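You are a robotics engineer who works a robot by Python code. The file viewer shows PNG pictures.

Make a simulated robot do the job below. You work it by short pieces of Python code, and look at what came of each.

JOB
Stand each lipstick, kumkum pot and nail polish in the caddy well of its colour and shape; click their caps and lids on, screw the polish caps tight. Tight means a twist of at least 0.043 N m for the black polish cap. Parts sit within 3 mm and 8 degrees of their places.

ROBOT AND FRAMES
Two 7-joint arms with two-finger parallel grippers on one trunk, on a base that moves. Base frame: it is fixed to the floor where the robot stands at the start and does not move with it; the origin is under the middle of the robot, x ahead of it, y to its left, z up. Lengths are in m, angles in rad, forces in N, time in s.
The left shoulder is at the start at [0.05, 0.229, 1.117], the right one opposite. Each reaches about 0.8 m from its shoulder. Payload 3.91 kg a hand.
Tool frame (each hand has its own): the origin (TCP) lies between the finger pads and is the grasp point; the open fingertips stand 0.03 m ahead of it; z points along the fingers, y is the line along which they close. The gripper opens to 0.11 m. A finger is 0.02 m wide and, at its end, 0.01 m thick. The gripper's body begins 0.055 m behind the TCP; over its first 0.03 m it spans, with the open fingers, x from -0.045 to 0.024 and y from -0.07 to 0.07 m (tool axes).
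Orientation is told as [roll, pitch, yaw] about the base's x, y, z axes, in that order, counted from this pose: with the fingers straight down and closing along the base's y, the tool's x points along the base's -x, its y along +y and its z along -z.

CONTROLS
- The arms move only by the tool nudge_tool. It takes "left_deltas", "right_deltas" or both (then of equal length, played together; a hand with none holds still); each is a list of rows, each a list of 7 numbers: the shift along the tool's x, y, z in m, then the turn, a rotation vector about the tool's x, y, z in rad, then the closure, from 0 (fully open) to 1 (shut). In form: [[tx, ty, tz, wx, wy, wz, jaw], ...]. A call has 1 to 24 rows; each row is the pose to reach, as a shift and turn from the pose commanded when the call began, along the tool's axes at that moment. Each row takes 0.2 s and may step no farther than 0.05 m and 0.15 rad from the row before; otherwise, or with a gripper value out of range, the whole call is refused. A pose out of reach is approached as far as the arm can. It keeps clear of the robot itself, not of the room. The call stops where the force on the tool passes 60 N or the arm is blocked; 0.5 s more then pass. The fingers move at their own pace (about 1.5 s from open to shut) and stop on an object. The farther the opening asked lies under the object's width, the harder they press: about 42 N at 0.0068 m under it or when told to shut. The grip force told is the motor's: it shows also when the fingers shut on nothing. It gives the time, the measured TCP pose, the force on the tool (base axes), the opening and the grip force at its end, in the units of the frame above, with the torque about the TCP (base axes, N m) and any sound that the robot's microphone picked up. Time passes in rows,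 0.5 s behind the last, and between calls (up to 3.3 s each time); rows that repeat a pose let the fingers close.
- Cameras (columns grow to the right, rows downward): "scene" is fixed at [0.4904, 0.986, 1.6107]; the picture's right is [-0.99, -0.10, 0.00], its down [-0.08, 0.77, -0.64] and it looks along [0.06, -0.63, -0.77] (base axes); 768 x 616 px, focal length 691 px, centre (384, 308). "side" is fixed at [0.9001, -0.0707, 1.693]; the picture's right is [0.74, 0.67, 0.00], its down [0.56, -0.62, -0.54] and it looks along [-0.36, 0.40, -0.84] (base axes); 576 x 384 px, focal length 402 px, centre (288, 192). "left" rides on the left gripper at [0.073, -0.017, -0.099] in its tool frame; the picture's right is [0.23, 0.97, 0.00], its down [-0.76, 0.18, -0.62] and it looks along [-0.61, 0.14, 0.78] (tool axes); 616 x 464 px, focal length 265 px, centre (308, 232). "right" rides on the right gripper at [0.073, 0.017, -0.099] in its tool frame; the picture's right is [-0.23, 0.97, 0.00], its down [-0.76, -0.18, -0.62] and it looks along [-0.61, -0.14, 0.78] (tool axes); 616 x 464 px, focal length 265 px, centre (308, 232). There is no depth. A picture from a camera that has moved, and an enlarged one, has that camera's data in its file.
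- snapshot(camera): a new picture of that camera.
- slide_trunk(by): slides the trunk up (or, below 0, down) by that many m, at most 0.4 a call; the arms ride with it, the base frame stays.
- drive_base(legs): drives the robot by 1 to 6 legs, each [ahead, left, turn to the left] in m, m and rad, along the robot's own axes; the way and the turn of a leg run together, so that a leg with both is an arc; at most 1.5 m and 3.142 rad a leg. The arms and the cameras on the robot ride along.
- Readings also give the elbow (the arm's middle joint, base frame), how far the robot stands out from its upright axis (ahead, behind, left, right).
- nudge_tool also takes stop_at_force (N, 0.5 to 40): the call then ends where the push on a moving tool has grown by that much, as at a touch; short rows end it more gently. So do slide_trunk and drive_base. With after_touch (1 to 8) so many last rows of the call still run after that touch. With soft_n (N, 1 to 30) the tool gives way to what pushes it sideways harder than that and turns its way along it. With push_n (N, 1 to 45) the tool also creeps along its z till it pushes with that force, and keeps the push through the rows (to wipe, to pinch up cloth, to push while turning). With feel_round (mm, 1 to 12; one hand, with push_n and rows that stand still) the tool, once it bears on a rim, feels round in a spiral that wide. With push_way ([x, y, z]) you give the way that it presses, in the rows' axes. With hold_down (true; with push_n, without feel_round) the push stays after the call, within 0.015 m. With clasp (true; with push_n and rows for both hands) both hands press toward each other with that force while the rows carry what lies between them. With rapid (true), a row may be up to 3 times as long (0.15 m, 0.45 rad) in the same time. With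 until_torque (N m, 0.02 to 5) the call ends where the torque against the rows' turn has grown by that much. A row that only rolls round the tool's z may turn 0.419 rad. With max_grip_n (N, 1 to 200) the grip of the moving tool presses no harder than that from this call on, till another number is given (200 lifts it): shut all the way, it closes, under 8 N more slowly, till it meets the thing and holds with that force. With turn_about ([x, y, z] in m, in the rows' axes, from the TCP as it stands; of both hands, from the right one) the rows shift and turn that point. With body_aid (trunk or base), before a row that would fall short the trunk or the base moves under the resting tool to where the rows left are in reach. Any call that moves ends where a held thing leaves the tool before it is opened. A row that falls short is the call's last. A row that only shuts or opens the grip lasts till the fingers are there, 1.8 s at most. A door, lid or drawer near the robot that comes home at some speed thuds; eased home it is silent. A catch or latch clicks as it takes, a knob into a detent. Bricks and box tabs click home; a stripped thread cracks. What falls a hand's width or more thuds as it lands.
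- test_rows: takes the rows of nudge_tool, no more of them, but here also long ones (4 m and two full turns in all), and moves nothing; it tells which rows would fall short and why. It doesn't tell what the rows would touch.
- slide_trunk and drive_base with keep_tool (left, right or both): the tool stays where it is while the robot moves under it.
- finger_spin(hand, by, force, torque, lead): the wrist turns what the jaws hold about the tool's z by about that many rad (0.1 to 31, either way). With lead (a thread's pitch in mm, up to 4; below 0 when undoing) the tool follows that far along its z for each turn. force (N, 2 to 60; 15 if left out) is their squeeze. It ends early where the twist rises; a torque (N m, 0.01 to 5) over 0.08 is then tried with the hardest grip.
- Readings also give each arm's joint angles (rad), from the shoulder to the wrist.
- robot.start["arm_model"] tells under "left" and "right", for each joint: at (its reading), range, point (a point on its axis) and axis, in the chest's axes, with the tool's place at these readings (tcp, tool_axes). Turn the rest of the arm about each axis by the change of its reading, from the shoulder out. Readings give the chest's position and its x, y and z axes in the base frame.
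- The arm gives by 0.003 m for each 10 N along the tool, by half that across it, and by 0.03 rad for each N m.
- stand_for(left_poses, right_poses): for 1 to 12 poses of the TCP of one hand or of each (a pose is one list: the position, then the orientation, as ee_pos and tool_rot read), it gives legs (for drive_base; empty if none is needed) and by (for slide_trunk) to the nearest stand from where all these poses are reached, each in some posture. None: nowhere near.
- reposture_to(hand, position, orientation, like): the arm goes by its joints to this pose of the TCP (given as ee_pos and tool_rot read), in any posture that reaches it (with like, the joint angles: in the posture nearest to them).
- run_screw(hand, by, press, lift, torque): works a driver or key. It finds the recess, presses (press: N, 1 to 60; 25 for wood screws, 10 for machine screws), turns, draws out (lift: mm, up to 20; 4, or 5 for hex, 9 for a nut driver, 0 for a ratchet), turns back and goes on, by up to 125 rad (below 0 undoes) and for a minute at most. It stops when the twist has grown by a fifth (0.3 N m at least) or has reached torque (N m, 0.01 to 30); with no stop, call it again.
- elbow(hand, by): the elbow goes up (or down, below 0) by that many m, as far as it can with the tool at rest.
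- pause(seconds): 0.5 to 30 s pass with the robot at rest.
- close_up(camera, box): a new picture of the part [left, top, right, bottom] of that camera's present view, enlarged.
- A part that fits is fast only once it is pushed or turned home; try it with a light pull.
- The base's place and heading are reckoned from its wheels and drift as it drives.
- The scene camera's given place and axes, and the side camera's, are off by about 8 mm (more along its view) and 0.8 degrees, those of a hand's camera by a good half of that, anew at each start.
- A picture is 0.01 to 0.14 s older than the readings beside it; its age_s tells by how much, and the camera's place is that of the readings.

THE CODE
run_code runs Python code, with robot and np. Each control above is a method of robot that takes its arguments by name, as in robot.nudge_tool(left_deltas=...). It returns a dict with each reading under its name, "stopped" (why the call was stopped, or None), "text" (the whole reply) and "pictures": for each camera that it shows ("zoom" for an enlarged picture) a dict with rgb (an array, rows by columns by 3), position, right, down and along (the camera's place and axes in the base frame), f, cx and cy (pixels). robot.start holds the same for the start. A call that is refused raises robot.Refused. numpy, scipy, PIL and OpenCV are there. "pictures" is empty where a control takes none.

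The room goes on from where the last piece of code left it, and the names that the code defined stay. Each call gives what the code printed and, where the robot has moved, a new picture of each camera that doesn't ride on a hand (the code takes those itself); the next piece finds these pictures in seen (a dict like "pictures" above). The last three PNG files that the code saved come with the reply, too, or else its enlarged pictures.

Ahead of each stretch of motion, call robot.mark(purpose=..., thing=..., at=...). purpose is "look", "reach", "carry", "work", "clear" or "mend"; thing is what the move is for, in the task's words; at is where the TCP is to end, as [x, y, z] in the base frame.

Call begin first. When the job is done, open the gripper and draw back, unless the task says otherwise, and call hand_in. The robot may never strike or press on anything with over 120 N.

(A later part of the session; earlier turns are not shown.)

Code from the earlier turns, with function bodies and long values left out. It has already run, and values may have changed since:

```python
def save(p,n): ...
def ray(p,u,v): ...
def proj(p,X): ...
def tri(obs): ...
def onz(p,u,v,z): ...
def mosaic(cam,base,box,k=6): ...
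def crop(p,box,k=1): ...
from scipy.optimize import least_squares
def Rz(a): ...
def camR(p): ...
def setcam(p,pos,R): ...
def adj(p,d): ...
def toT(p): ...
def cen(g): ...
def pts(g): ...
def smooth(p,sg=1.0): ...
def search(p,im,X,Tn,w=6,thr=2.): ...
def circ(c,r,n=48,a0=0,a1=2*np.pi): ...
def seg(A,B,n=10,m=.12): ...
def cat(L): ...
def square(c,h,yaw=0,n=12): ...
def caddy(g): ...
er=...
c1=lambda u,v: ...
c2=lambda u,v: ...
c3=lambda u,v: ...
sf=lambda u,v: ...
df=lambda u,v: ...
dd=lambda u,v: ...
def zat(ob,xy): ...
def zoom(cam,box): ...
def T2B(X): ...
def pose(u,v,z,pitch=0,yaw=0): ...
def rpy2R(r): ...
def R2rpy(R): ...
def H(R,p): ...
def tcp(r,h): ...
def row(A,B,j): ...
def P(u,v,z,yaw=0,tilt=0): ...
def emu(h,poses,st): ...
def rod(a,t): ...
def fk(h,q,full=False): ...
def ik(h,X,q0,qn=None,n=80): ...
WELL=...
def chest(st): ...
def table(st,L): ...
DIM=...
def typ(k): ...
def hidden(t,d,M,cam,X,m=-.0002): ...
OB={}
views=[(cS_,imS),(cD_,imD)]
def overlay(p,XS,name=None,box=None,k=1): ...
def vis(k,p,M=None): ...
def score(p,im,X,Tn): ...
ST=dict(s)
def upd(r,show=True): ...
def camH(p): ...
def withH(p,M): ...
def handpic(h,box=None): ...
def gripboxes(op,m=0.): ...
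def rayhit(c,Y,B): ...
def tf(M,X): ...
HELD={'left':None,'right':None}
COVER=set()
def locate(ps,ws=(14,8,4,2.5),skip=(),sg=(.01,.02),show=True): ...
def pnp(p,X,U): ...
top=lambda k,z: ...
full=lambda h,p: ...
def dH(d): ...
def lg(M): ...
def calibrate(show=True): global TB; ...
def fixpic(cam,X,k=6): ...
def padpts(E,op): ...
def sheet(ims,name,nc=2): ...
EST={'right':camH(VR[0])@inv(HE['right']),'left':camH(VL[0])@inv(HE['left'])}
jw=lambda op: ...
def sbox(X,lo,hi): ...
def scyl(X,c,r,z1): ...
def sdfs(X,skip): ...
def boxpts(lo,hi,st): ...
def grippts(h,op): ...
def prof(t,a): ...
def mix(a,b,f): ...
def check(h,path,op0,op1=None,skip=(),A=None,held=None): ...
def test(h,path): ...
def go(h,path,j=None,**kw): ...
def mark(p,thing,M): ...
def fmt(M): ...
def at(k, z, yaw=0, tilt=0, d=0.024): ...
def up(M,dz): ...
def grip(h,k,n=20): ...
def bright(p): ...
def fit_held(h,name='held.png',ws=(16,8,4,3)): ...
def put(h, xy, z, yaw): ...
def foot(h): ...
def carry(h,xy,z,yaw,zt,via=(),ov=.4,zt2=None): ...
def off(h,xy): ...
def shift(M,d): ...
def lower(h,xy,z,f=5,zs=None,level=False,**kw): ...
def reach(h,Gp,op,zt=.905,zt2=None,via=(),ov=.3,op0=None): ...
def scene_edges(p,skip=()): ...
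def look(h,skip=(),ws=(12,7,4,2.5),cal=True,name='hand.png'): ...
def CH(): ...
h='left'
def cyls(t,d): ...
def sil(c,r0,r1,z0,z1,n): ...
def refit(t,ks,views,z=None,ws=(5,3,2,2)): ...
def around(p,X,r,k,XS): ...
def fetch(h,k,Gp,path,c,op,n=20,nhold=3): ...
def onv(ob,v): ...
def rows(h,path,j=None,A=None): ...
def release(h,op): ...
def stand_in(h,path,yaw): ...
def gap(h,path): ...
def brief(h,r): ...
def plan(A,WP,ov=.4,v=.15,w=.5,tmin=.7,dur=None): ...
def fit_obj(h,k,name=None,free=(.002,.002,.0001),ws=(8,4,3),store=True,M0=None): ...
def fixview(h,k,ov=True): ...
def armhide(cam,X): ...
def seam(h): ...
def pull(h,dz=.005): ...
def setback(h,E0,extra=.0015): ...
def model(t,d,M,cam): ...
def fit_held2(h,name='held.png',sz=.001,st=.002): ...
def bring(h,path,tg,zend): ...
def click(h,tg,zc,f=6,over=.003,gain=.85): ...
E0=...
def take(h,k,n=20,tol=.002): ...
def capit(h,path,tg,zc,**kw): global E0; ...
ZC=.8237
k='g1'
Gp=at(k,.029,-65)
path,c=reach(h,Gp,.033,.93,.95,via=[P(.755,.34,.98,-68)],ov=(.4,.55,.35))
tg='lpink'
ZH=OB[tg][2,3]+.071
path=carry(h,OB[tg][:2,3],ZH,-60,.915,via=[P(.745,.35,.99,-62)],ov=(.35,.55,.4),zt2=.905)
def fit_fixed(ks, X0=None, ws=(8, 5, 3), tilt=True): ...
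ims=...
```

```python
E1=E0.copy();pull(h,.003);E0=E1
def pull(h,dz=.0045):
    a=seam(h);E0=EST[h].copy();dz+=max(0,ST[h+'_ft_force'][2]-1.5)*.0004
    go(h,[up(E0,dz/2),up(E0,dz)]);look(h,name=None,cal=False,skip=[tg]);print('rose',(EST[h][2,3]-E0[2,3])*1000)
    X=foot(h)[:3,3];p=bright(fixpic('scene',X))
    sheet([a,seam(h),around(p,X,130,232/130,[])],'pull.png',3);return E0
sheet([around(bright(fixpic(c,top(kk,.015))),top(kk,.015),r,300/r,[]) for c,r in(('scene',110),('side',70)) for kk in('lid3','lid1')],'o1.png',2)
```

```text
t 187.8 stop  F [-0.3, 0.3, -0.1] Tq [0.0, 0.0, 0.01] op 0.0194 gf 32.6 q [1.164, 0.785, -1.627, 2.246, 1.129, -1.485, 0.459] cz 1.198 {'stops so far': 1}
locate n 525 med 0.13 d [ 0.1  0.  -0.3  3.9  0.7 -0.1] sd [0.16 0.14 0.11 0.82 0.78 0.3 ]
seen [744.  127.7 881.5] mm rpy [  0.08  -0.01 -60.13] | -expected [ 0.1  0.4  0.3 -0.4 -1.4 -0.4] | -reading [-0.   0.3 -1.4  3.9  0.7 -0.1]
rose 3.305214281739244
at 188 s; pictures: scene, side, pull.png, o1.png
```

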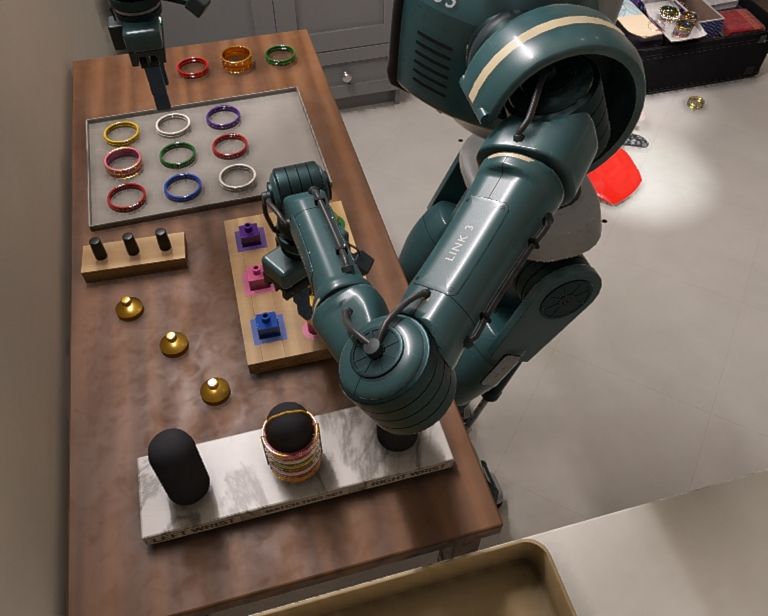

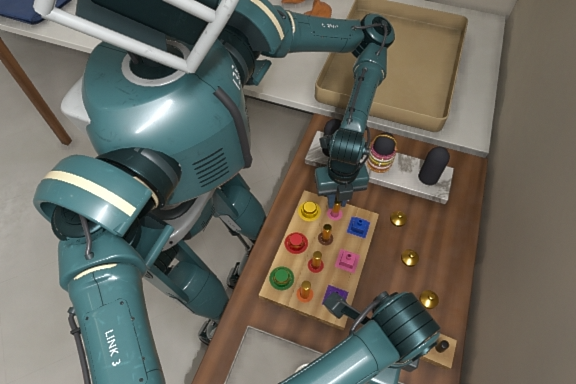

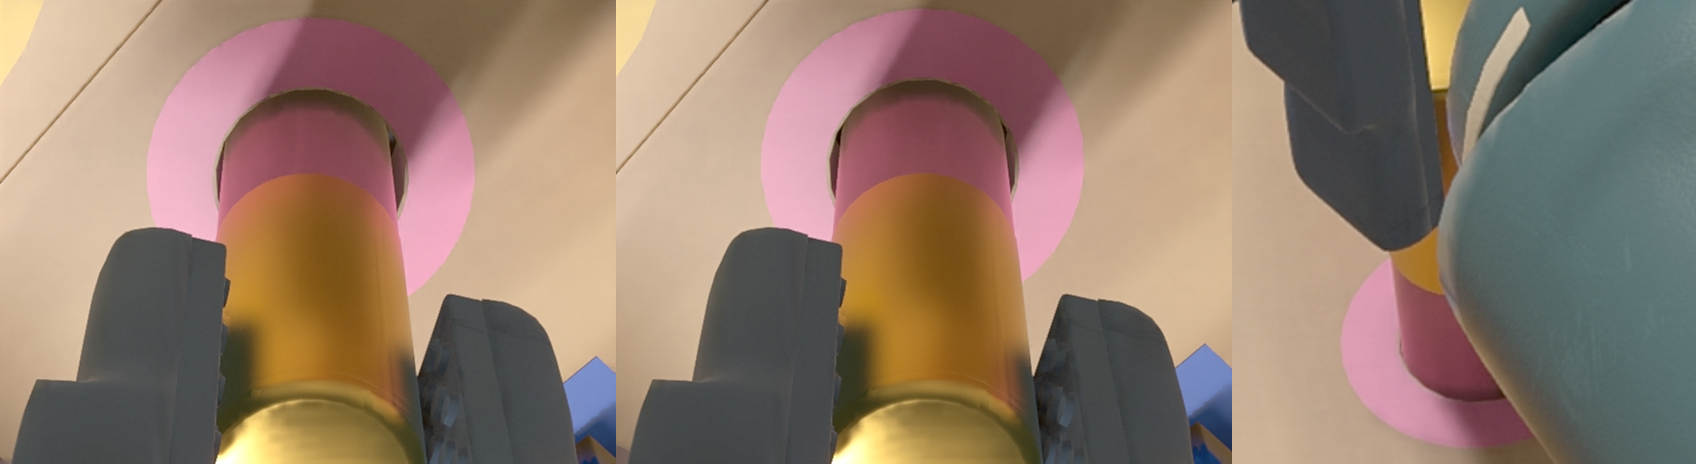

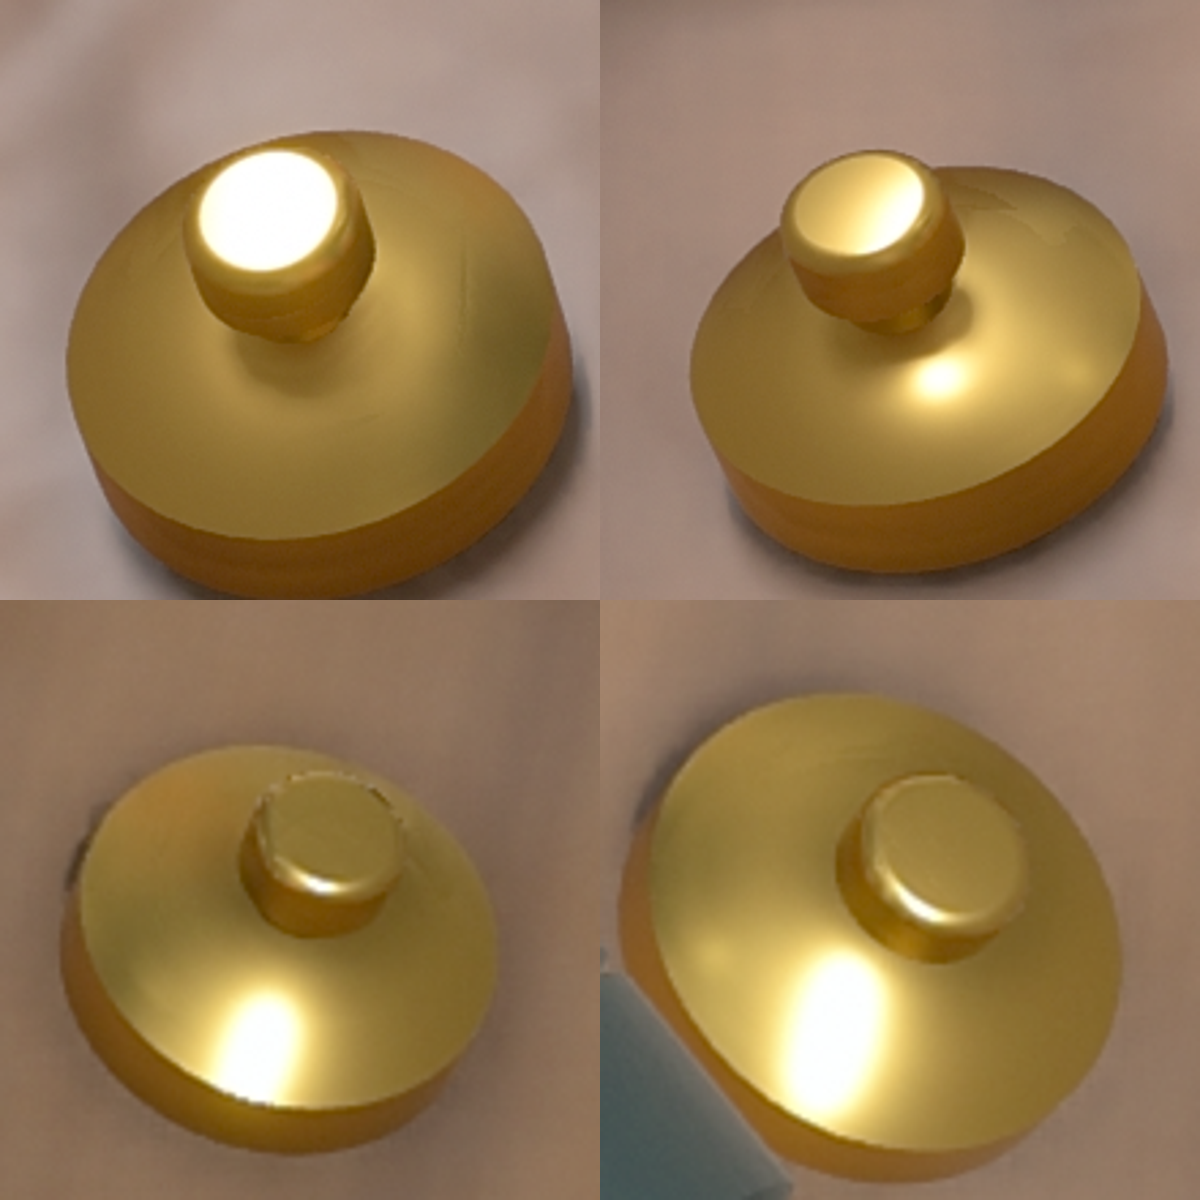

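```python
_m3=model
def model(t,d,M,cam):
    if t!='lid':return _m3(t,d,M,cam)
    c=M[:3,:3].T@(np.array(cam)-M[:3,3]);L,az,da=sil(c,d[0],d[0],0,d[1],4)
    L+=[circ([0,0,d[1]],d[0],56),circ([0,0,0],d[4],20,az-da+.2,az+da-.2),circ([0,0,d[3]-.0015],d[2],14,az+1.7,az+2*np.pi-1.7)]
    X,Tn=cat(L);return tf(M,X),Tn@M[:3,:3].T
DIM['lid']=np.array([.0205,.0092,.0075,.0283,.0207]);refit('lid',['lid1','lid2','lid3'],views,.7801,ws=(4,3,2))
setback(h,E0,.001);release(h,.032)
k='lid3';Gp=at(k,.0232,-40);path,c=reach(h,Gp,.030,.915,.89,ov=(.3,.4))
fetch(h,k,Gp,path,c,.032,n=35)
tg='poty';ZH=OB[tg][2,3]+.040;ZL=OB[tg][2,3]+DIM['pot'][1]
path=carry(h,OB[tg][:2,3],ZH,-40,.882,ov=(.45,.3));test(h,path+[put(h,OB[tg][:2,3],.815,-40)])
```

```text
lid [20.5507  9.11    7.2269 27.9074 20.9258] 0.10950995510666686
   lid1 [1011.8426    1.4107  780.1   ]
   lid2 [950.2347  87.2389 780.1   ]
   lid3 [900.1188 183.942  780.1   ]
t 188.6 stop  F [0.5, 0.3, -0.3] Tq [-0.02, 0.01, 0.04] op 0.0194 gf 32.8 q [1.154, 0.78, -1.632, 2.236, 1.117, -1.48, 0.459] cz 1.198 {'stops so far': 1}
locate n 586 med 0.12 d [-0.2  0.4  1.2  2.3  0.3  0.5] sd [0.11 0.12 0.1  0.75 0.54 0.3 ]
seen [743.9 127.5 877.8] mm rpy [  0.06  -0.04 -60.09] | -expected [-0.1 -0.2  1.6 -0.7  0.1  0.6] | -reading [-0.2  1.5  0.5  2.3  0.3  0.5]
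foot off mm [ 0.43 -1.04] z 0.825 lean deg [-0.15 -0.25] yaw 5.07
t 189.2 stop  F [-1.6, -0.7, -0.4] Tq [0.0, 0.0, -0.03] op 0.0322 gf 0.1 q [1.152, 0.78, -1.632, 2.236, 1.115, -1.48, 0.466] cz 1.198 {'left_mean force': [0.01, 0.06, 0.13], 'stops so far': 1}
locate n 537 med 0.13 d [-0.2  0.5 -0.3  2.1 -2.  -1.3] sd [0.14 0.14 0.11 0.84 0.67 0.34]
seen [744.  127.3 877.2] mm rpy [  0.05  -0.   -59.62] | -expected [ 0.1 -0.1 -0.5  0.5  0.4  8.2] | -reading [-0.3  1.4 -0.1  2.1 -2.  -1.3]
rows 13 clear: g1 6@0 lid3 6@12 lpink 10@0 table 17@12 caddy 25@12 poty 29@0 | held: 
every row is in reach
t 192.2 stop  F [0.7, 1.4, 0.5] Tq [0.0, -0.03, 0.05] op 0.0322 gf 0.0 q [1.138, 0.717, -1.546, 1.613, 1.225, -1.326, 0.253] cz 1.1979 {'stops so far': 1}
locate n 208 med 0.1 d [1.1 0.3 0.5 1.  0.7 0.5] sd [0.22 0.28 0.16 2.07 1.27 0.57]
seen [901.5 182.9 827.8] mm rpy [  0.07  -0.14 -40.21] | -expected [ 1.4 -1.1  0.5 -0.6 -2.6 -3.7] | -reading [0.6 1.9 0.2 1.  0.7 0.5]
axis at pad [ 1.83 -0.11 24.  ] foot [ 1.9 -0.1 47.7] mm rpy [ -0.04   0.15 -40.21]
t 193.2 stop  F [0.6, -0.5, 0.0] Tq [0.03, -0.06, 0.03] op 0.0137 gf 34.8 q [1.138, 0.717, -1.545, 1.613, 1.223, -1.326, 0.255] cz 1.1979 {'left_mean force': [-0.13, -0.08, 0.19], 'stops so far': 1}
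held2 lid3 [-0.07 -0.02  0.02 -0.06 -0.1   0.  ] n [51, 51, 45] foot [ 1.82 -0.01 47.73]
rows 15 clear: table 20@0 poty 24@14 g1 28@14 | held: table 3@0 poty 7@14 g1 16@8 lpink 21@8 caddy 26@14
every row is in reach
at 193 s; pictures: scene, side, hand.png, held.png
```

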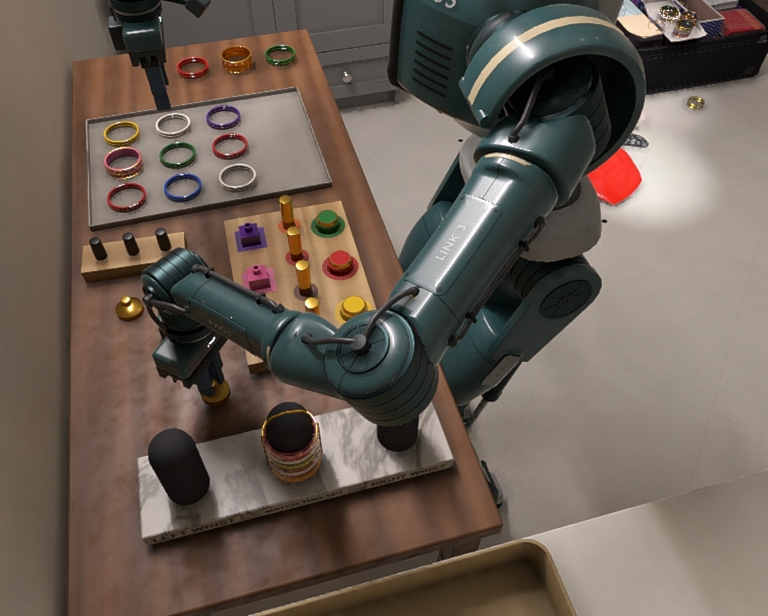

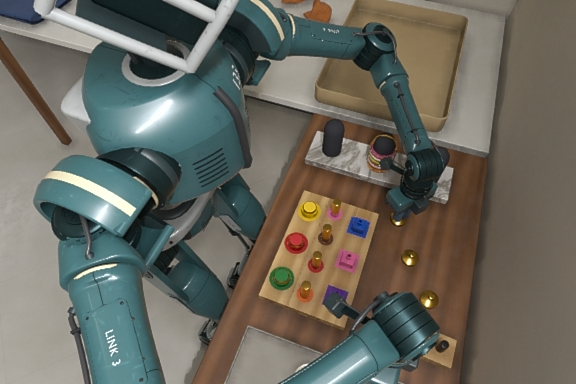

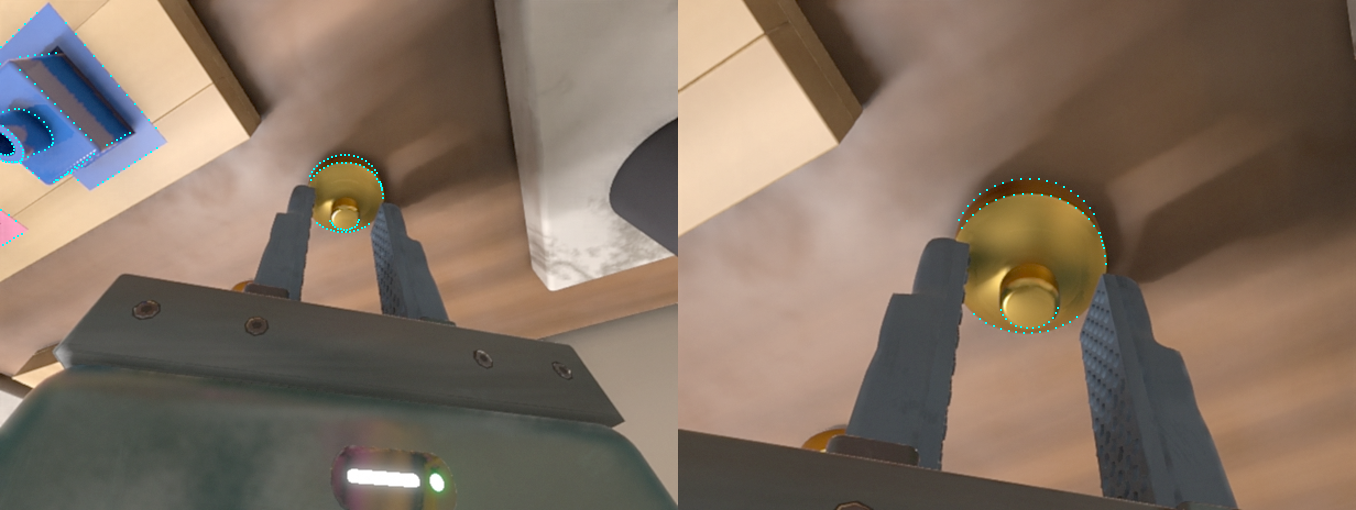

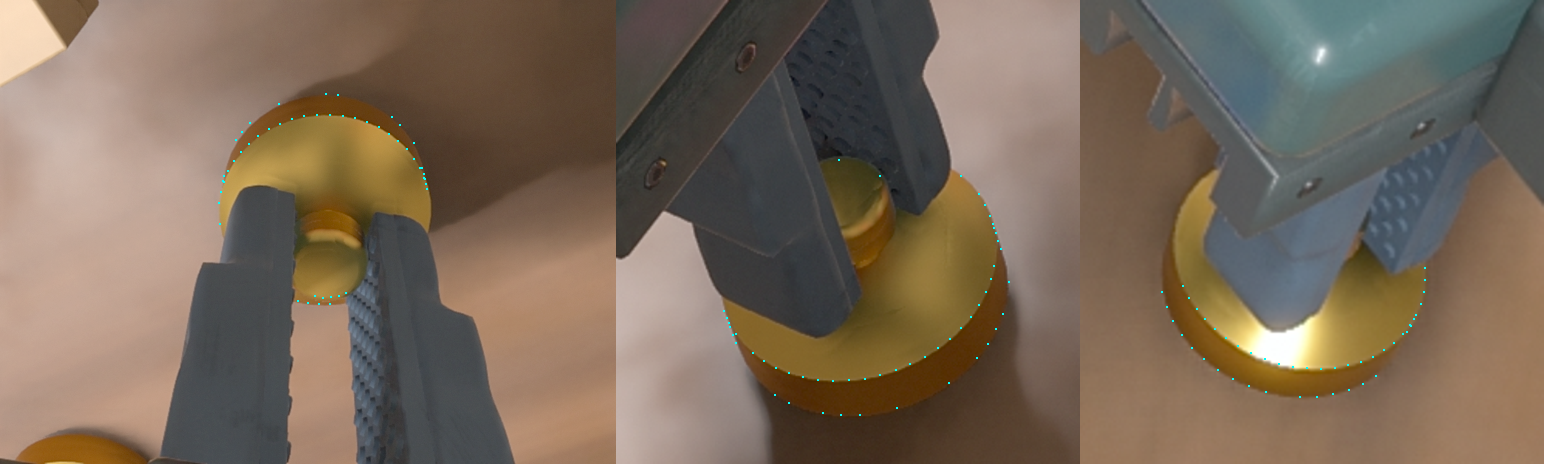

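```python
for kk in('poty','potr','potg'):fit_fixed([kk])
bring(h,path,tg,ZL);print(ZL)
```

```text
['poty'] shift mm [ 0.71 -0.85  0.67] turn deg [-0.53 -0.26 -0.03] n [0, 90] | off well [0.   0.12] z [0.793]
['potr'] shift mm [-0.36 -2.01 -0.28] turn deg [-3.46  0.08  0.1 ] n [69, 93] | off well [-0.57 -2.23] z [0.7915]
['potg'] shift mm [-0.   -0.39 -0.29] turn deg [0.13 0.04 0.03] n [79, 97] | off well [ 0.18 -0.84] z [0.792]
every row is in reach
t 196.7 stop  F [0.2, 0.9, -0.6] Tq [0.01, -0.03, 0.03] op 0.0137 gf 35.0 q [1.086, 0.724, -1.669, 2.4, 1.018, -1.564, 1.016] cz 1.198 {'stops so far': 1}
locate n 325 med 0.15 d [-0.8  0.5 -0.4  0.3 -0.6 -1.4] sd [0.24 0.19 0.19 1.03 1.41 0.38]
seen [681.9 111.2 879.3] mm rpy [ -0.08   0.07 -40.26] | -expected [-1.3  0.5 -0.8  0.3  4.3 -4.5] | -reading [-0.2  0.4 -0.1  0.3 -0.6 -1.4]
held2 lid3 [ 0.08  0.04 -0.3   0.   -0.07  0.1 ] n [57, 0, 50] foot [ 1.89  0.02 47.43]
fit poty [0.43 0.07 0.  ] n 14
foot off mm [-1.94  0.55] z 0.8318 lean deg [ 0.24 -0.01] yaw -0.06
0.819363624956054
at 197 s; pictures: scene, side, over.png
```

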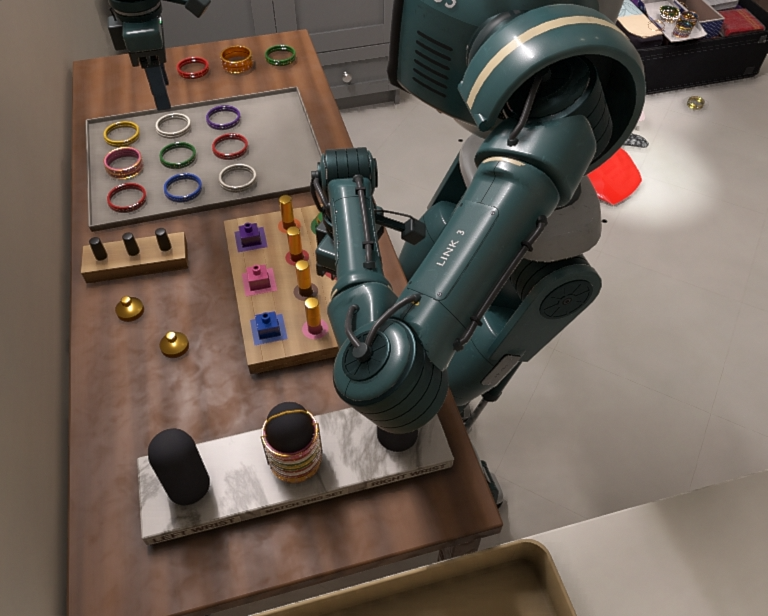

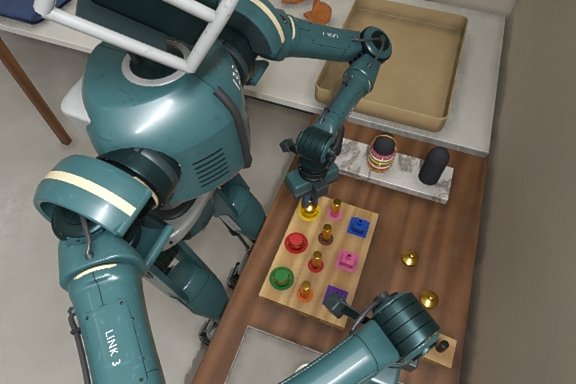

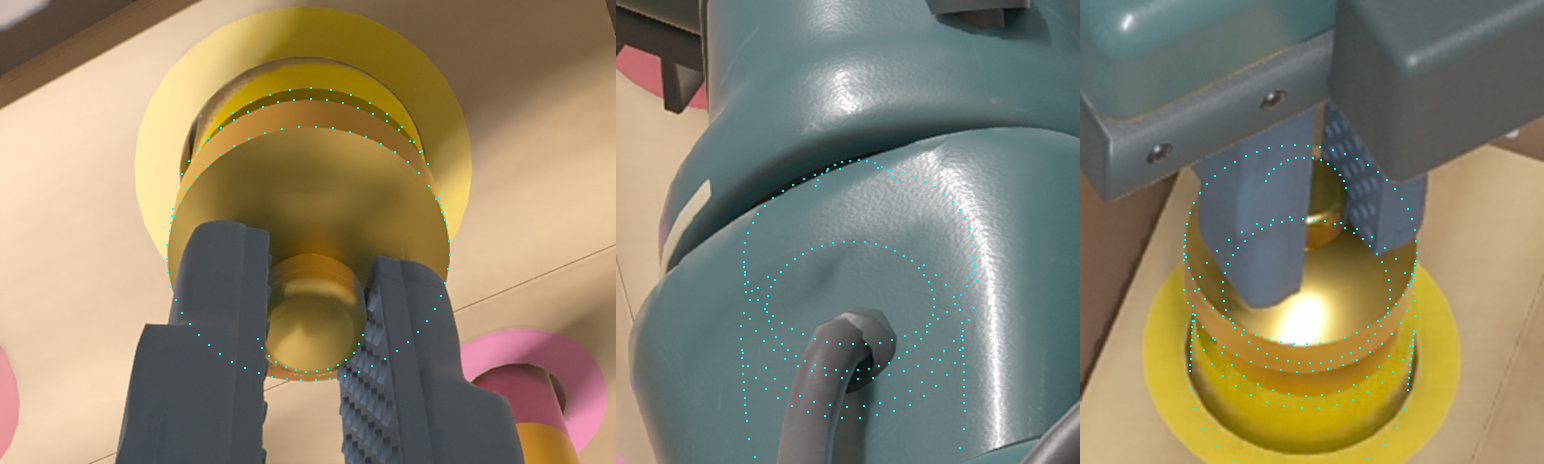

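```python
r=click(h,tg,ZL,f=10,over=.005)
if 'snap' in str(r.get('heard')):E0=pull(h)
else:sheet([fit_obj(h,tg,store=False)]+fixview(h,tg),'stuck.png',3)
```

```text
t 198.6 stop stopped in row 6 (left hand): the force on the tool changed by as much as was asked; the commanded pose now li F [-0.2, 0.2, 1.6] Tq [-0.05, -0.01, 0.02] op 0.0137 gf 34.9 q [1.063, 0.721, -1.682, 2.37, 0.984, -1.543, 0.998] cz 1.1978 {'heard': 'snap', 'stops so far': 1}
locate n 316 med 0.15 d [-0.8  1.6 -0.7 -1.1  0.6 -2.5] sd [0.21 0.18 0.19 1.01 1.35 0.38]
seen [684.2 110.7 867.5] mm rpy [ -0.08  -0.04 -40.32] | -expected [-0.9  1.3 -0.7 -1.1  0.6 -2.5] | -reading [-0.9  1.3 -0.7 -1.1  0.6 -2.5]
foot off mm [0.41 0.01] z 0.82 lean deg [0.16 0.06] yaw -0.12
t 199.5 stop  F [-0.2, -1.3, -1.7] Tq [-0.19, -0.06, 0.0] op 0.0137 gf 35.1 q [1.07, 0.728, -1.676, 2.381, 0.997, -1.546, 0.998] cz 1.1979 {'stops so far': 1}
locate n 328 med 0.14 d [-0.4 -0.2 -0.2  2.  -0.4  0.9] sd [0.22 0.19 0.19 1.06 1.35 0.37]
seen [684.3 110.8 871.5] mm rpy [ -0.19  -0.03 -40.3 ] | -expected [ 0.1  0.1 -0.5 -1.3  1.4  0.4] | -reading [-0.8  0.1  0.1  2.  -0.4  0.9]
rose 4.009616533159122
at 199 s; pictures: scene, side, pull.png
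```

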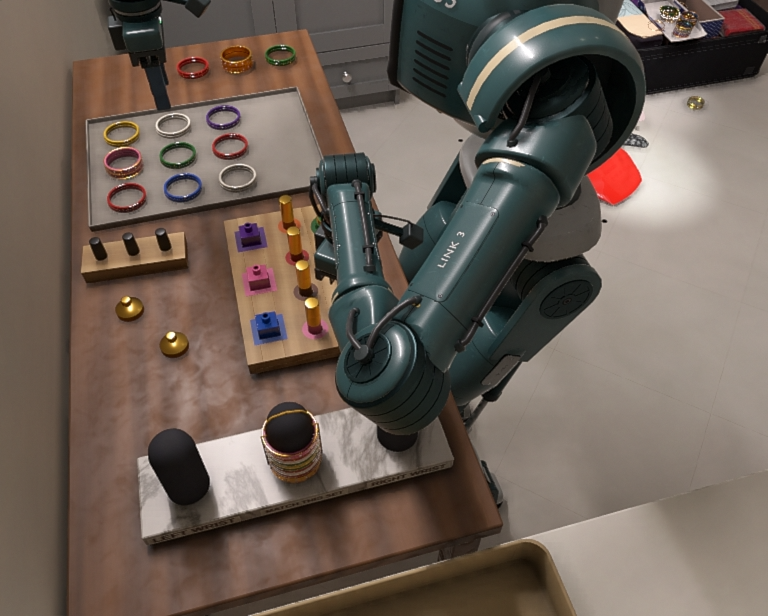

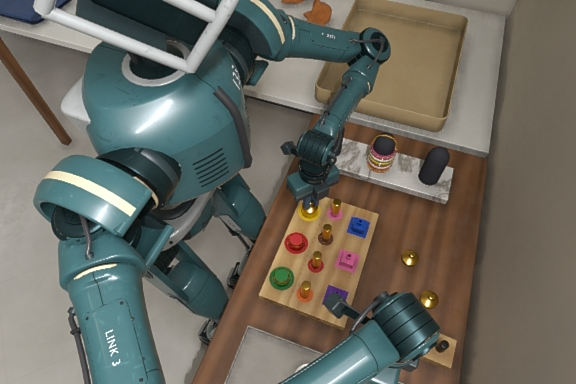

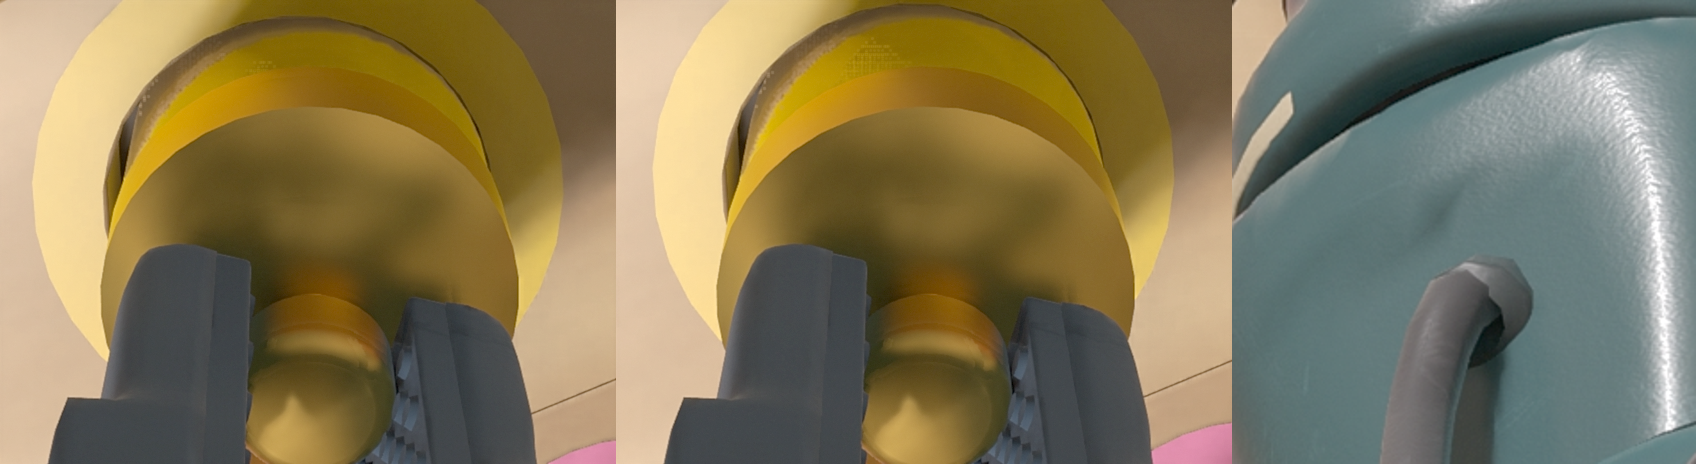

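```python
def setback(h,E0,extra=.0018):
    A=shift(EST[h],np.r_[.6*(np.array(WELL[tg][:2])-foot(h)[:2,3]),0]);dz=E0[2,3]-extra-A[2,3];go(h,[up(A,dz*.5),up(A,dz*.85),up(A,dz)]);look(h,name=None,cal=False,skip=[tg]);off(h,WELL[tg])
    OB[tg][:2,3]=foot(h)[:2,3];COVER.add(tg);COVER.add(HELD[h][0])
setback(h,E0);release(h,.030)
k='lid2';Gp=at(k,.0232,-30);path,c=reach(h,Gp,.030,.918,.905,ov=(.3,.45))
fetch(h,k,Gp,path,c,.030,n=35)
tg='potr';OB[tg][2,3]=.7923;ZH=OB[tg][2,3]+.040
path=carry(h,OB[tg][:2,3],ZH,-40,.882,ov=(.45,.3));test(h,path+[put(h,OB[tg][:2,3],.815,-40)])
```

```text
t 200.1 stop  F [-0.6, 1.0, 3.9] Tq [0.01, 0.01, -0.03] op 0.0137 gf 35.0 q [1.061, 0.721, -1.682, 2.368, 0.984, -1.545, 0.998] cz 1.198 {'stops so far': 1}
locate n 320 med 0.14 d [-0.4  0.4  1.8 -0.7  0.2 -2. ] sd [0.2  0.17 0.17 0.93 1.24 0.36]
seen [684.4 110.5 867.8] mm rpy [ -0.1    0.06 -40.3 ] | -expected [0.2 0.3 2.1 2.2 0.3 0.1] | -reading [-1.1 -0.   1.5 -0.7  0.2 -2. ]
foot off mm [0.19 0.87] z 0.8203 lean deg [0.25 0.  ] yaw -0.09
t 200.9 stop  F [-0.3, 0.2, -0.5] Tq [-0.04, -0.01, 0.02] op 0.0304 gf 0.1 q [1.059, 0.717, -1.684, 2.367, 0.981, -1.545, 1.0] cz 1.1979 {'left_mean force': [-0.32, 0.08, 0.83], 'stops so far': 1}
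locate n 260 med 0.14 d [-0.2  0.4 -1.1 -1.5 -3.  -1.7] sd [0.19 0.28 0.27 1.65 1.26 0.49]
seen [684.1 110.4 866. ] mm rpy [ -0.02  -0.1  -40.28] | -expected [-0.2 -0.1 -1.7 -0.7 -3.2  0.3] | -reading [ 0.4  0.5  0.  -1.5 -3.  -1.7]
rows 15 clear: lid2 6@14 lid3 7@0 poty 12@0 table 17@14 g1 19@5 lpink 24@5 | held: 
every row is in reach
t 204.4 stop  F [-0.4, 0.6, 0.1] Tq [0.01, 0.02, 0.04] op 0.0304 gf 0.1 q [1.169, 0.374, -1.522, 1.272, 1.241, -1.375, 0.424] cz 1.1979 {'stops so far': 1}
locate n 110 med 0.1 d [ 0.6 -0.   0.2  0.1  0.2  0.1] sd [0.3  0.31 0.35 1.89 1.92 1.8 ]
seen [950.5  87.2 827.9] mm rpy [ -0.07   0.28 -29.81] | -expected [0.3 0.  0.6 1.4 4.8 3.4] | -reading [ 0.9 -0.  -0.3  0.1  0.2  0.1]
axis at pad [ 0.14 -0.13 24.  ] foot [ 0.  -0.1 47.8] mm rpy [  0.08  -0.28 -29.81]
t 205.3 stop  F [-0.5, 0.0, 0.8] Tq [0.01, 0.0, 0.03] op 0.0132 gf 34.9 q [1.168, 0.374, -1.52, 1.272, 1.241, -1.375, 0.424] cz 1.1979 {'left_mean force': [0.11, -0.21, 0.0], 'stops so far': 1}
held2 lid2 [ 0.07  0.17  0.04 -0.06 -0.04 -0.08] n [50, 54, 27] foot [ 0.09  0.18 47.82]
rows 16 clear: table 20@0 potr 24@15 | held: table 3@0 potr 7@15 g2 16@9 lbrown 21@9 caddy 26@15 g3 28@10
every row is in reach
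at 205 s; pictures: scene, side, hand.png, held.png
```

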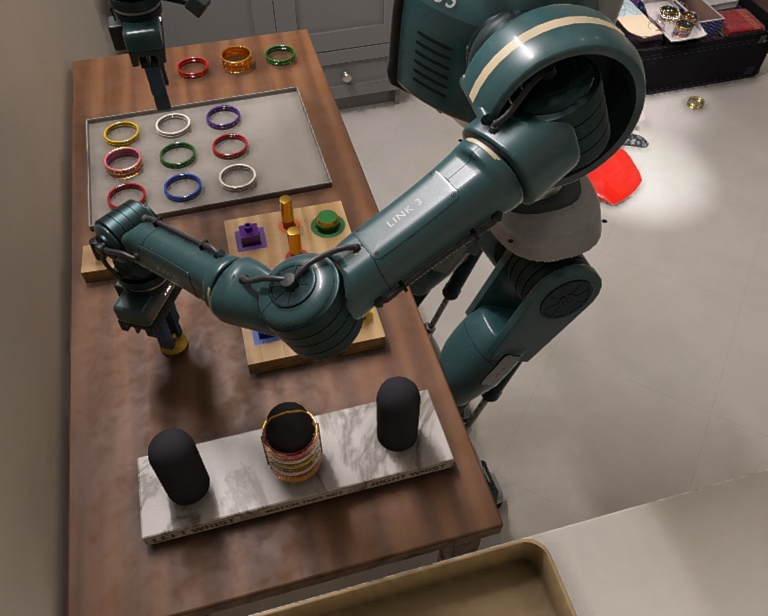

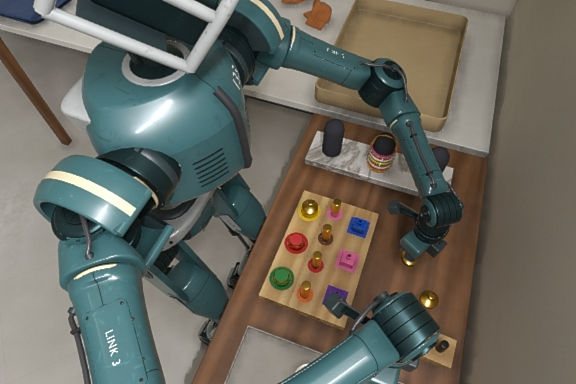

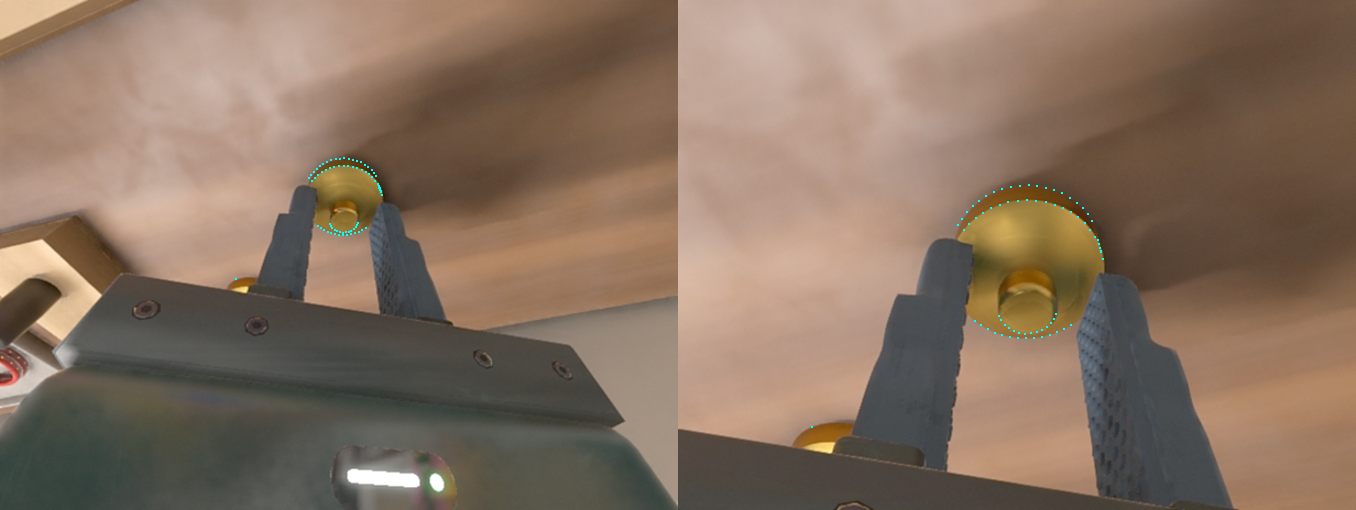

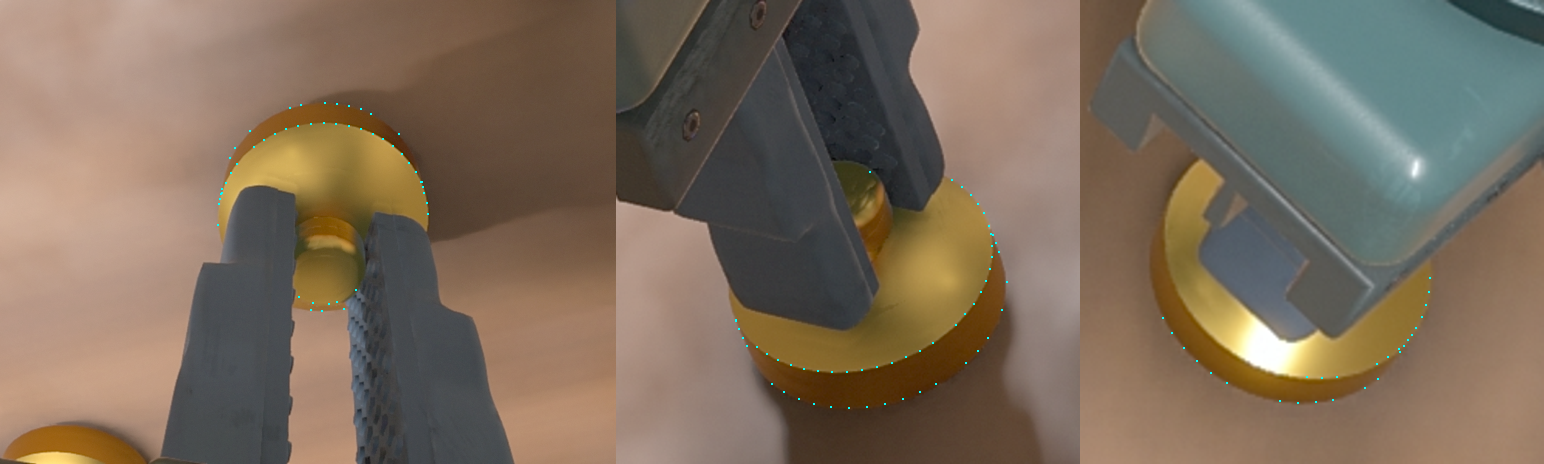

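```python
im,x=fit_fixed(['potr'],ws=(3,2,2));sheet(im,'o1.png')
assert np.abs(x[3:5]).max()<.025
ZL=.8198
capit(h,path,tg,ZL,f=10,over=.005)
```

```text
['potr'] shift mm [ 0.51 -0.85  1.53] turn deg [ 0.07 -0.78  0.  ] n [0, 95] | off well [ 0.3  -1.06] z [0.7938]
every row is in reach
t 208.9 stop  F [0.3, -0.5, -0.7] Tq [-0.02, -0.04, -0.01] op 0.0132 gf 34.7 q [1.105, 0.354, -1.669, 2.192, 1.072, -1.621, 1.175] cz 1.199 {'stops so far': 1}
locate n 538 med 0.15 d [ 0.4  0.  -0.   4.6  0.5  0.8] sd [0.14 0.13 0.11 0.59 0.84 0.26]
seen [683.8  16.1 879.1] mm rpy [  0.01   0.45 -39.79] | -expected [ 1.2  1.2 -1.   3.   1.3  3.6] | -reading [-0.4 -0.   0.7  4.6  0.5  0.8]
held2 lid2 [ 0.03 -0.1  -0.03  0.01 -0.12 -0.01] n [52, 0, 49] foot [ 0.13  0.08 47.8 ]
fit potr [-0.41  0.04  0.  ] n 25
foot off mm [1.41 1.2 ] z 0.8313 lean deg [ 0.07 -0.16] yaw -9.98
t 210.9 stop stopped in row 6 (left hand): the force on the tool changed by as much as was asked; the commanded pose now li F [-0.5, -0.1, 2.1] Tq [0.0, -0.05, -0.03] op 0.0132 gf 34.7 q [1.086, 0.349, -1.688, 2.175, 1.04, -1.607, 1.171] cz 1.1989 {'heard': 'snap', 'stops so far': 1}
locate n 500 med 0.15 d [ 0.4  0.2 -0.3  0.5  3.  -0.2] sd [0.14 0.12 0.11 0.63 0.88 0.24]
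seen [682.   14.5 868. ] mm rpy [  0.02   0.35 -39.79] | -expected [ 0.1  0.3 -0.5  0.5  3.  -0.2] | -reading [ 0.1  0.3 -0.5  0.5  3.  -0.2]
foot off mm [-0.32 -0.47] z 0.8202 lean deg [-0.01 -0.11] yaw -9.98
t 211.5 stop  F [2.4, 0.4, -0.9] Tq [0.03, -0.21, -0.01] op 0.0132 gf 34.9 q [1.091, 0.349, -1.684, 2.187, 1.044, -1.618, 1.18] cz 1.1989 {'stops so far': 1}
locate n 500 med 0.14 d [-0.2  0.3 -0.7  0.9  1.  -0.5] sd [0.14 0.13 0.11 0.66 0.88 0.24]
seen [681.3  15.1 871.7] mm rpy [  0.17   0.16 -39.81] | -expected [-0.7  0.6 -1.1 -0.1 -4.1 -0.3] | -reading [ 0.   0.1 -0.5  0.9  1.  -0.5]
rose 3.6496500583717006
at 212 s; pictures: scene, side, o1.png, over.png, pull.png
```

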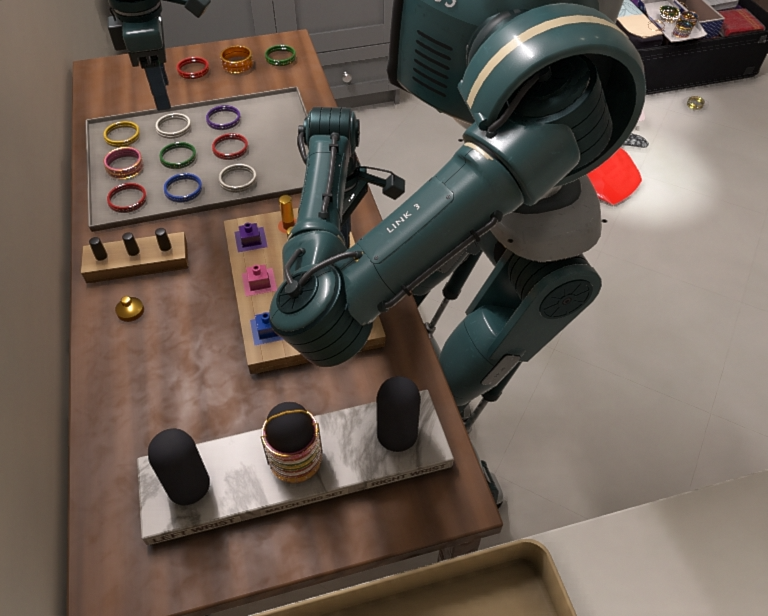

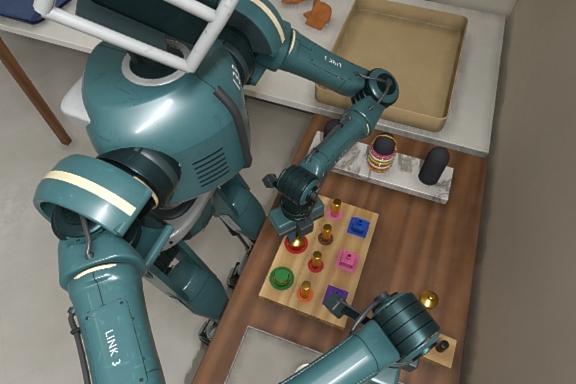

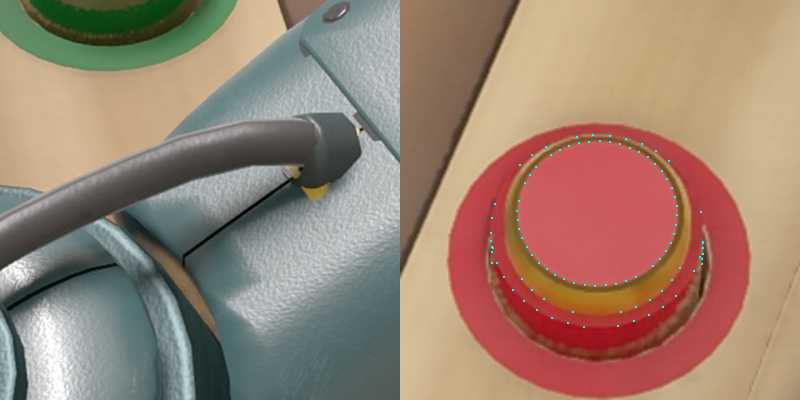

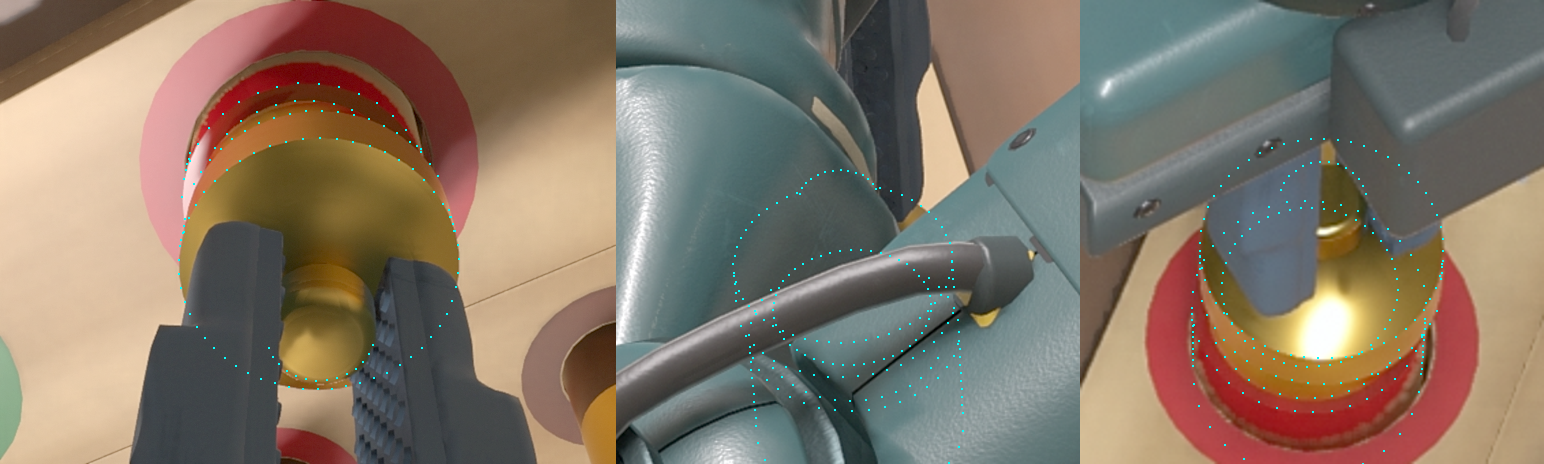

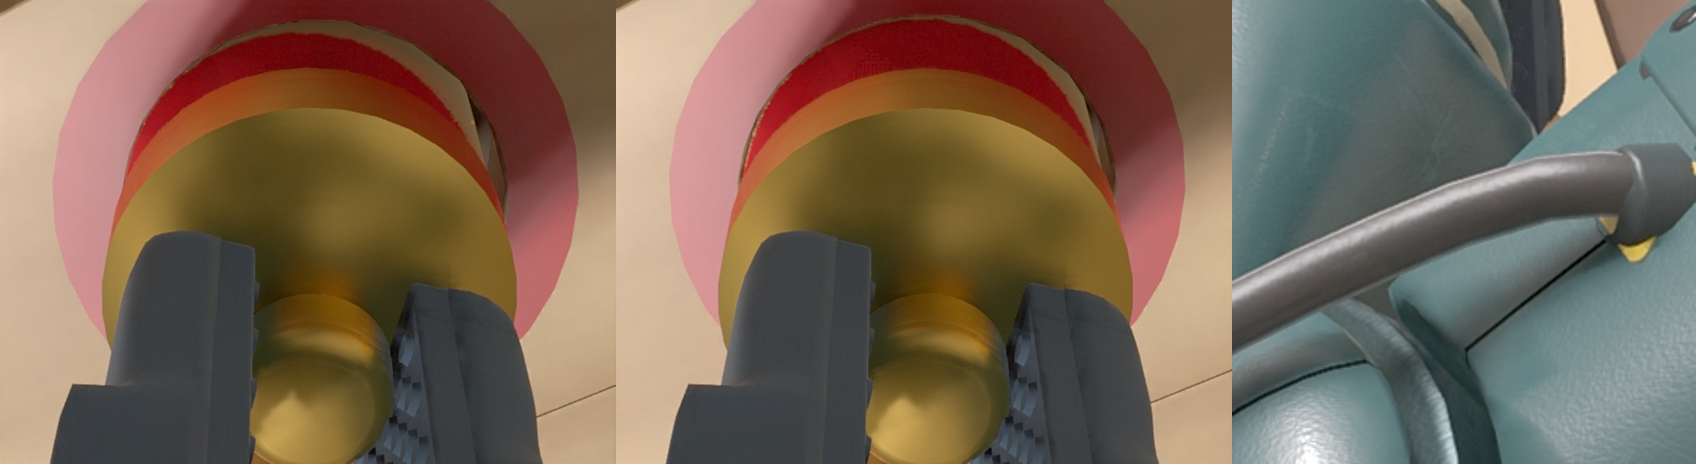

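```python
def pull(h,dz=.0045):
    a=seam(h);E0=EST[h].copy();dz+=max(0,ST[h+'_ft_force'][2]-1.5)*.0004
    A=shift(E0,np.r_[.7*(np.array(WELL[tg][:2])-foot(h)[:2,3]),0])
    go(h,[up(A,dz/2),up(A,dz)]);look(h,name=None,cal=False,skip=[tg]);print('rose',(EST[h][2,3]-E0[2,3])*1000)
    sheet([a,seam(h)],'pull.png',3);return E0
setback(h,E0,.0015);release(h,.030)
k='lid1';Gp=at(k,.0235,-30,6);path,c=reach(h,Gp,.030,.918,.90,ov=(.3,.45))
fetch(h,k,Gp,path,c,.030,n=35)
tg='potg';ZH=OB[tg][2,3]+.040
path=carry(h,OB[tg][:2,3],ZH,-45,.88,ov=(.45,.3),zt2=.884);test(h,path+[put(h,OB[tg][:2,3],.815,-45)]);gap(h,path)
```

```text
t 212.3 stop  F [0.5, 0.0, 2.1] Tq [0.02, 0.05, -0.02] op 0.0132 gf 34.9 q [1.084, 0.351, -1.688, 2.173, 1.042, -1.607, 1.168] cz 1.199 {'stops so far': 1}
locate n 491 med 0.15 d [0.4 0.  0.7 0.2 1.8 2.5] sd [0.14 0.13 0.11 0.65 0.91 0.25]
seen [682.3  14.8 868.3] mm rpy [ -0.     0.46 -39.81] | -expected [ 0.1 -0.3  1.7  0.9  5.9  0. ] | -reading [ 0.4  0.7 -0.5  0.2  1.8  2.5]
foot off mm [-0.72 -0.3 ] z 0.8205 lean deg [ 0.09 -0.16] yaw -10.0
t 212.9 stop  F [0.0, 1.1, -1.3] Tq [0.0, -0.01, 0.01] op 0.0304 gf 0.0 q [1.084, 0.351, -1.691, 2.176, 1.031, -1.607, 1.173] cz 1.199 {'left_mean force': [-0.14, 0.78, 0.61], 'stops so far': 1}
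locate n 495 med 0.14 d [-0.3 -0.  -0.5  1.2  0.3  0.5] sd [0.12 0.12 0.1  0.62 0.78 0.25]
seen [682.   14.9 867.2] mm rpy [  0.15   0.02 -39.81] | -expected [-0.3  0.2 -1.  -2.8 -7.5 -0. ] | -reading [-0.4  0.1 -0.1  1.2  0.3  0.5]
rows 17 clear: lid1 5@16 lid2 8@0 potr 13@0 table 17@16 g2 19@5 g3 19@6 | held: 
every row is in reach
t 216.7 stop  F [0.1, -0.1, 0.6] Tq [-0.02, 0.0, 0.0] op 0.0304 gf 0.1 q [1.18, 0.04, -1.468, 0.813, 1.197, -1.271, 0.29] cz 1.2006 {'stops so far': 1}
locate n 172 med 0.1 d [ 0.4 -0.2 -0.4  0.4 -0.7 -1.2] sd [0.33 0.34 0.26 2.   2.02 1.55]
seen [1009.2    1.3  827.7] mm rpy [ -0.03  -5.71 -30.34] | -expected [-0.5 -1.3  0.3  2.1  4.6 -5.9] | -reading [ 1.4  0.8 -0.9  0.4 -0.7 -1.2]
axis at pad [ 0.12  1.42 24.  ] foot [ 2.5  1.4 47.6] mm rpy [ -2.91   4.91 -30.46]
t 217.7 stop  F [0.4, -0.4, 0.0] Tq [-0.02, -0.01, 0.0] op 0.0133 gf 33.4 q [1.18, 0.04, -1.468, 0.815, 1.197, -1.271, 0.29] cz 1.2006 {'left_mean force': [0.12, 0.2, 0.01], 'stops so far': 1}
held2 lid1 [-0.18  0.1   0.19  0.02 -0.16 -0.74] n [43, 55, 0] foot [ 2.3   0.09 47.81]
rows 17 clear: table 20@0 potg 23@16 | held: table 3@0 potg 7@16 g4 18@11 g3 22@10 lor 23@11 caddy 26@16
every row is in reach
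gap to other hand 88, forearm 136 mm
at 218 s; pictures: scene, side, hand.png, held.png
```

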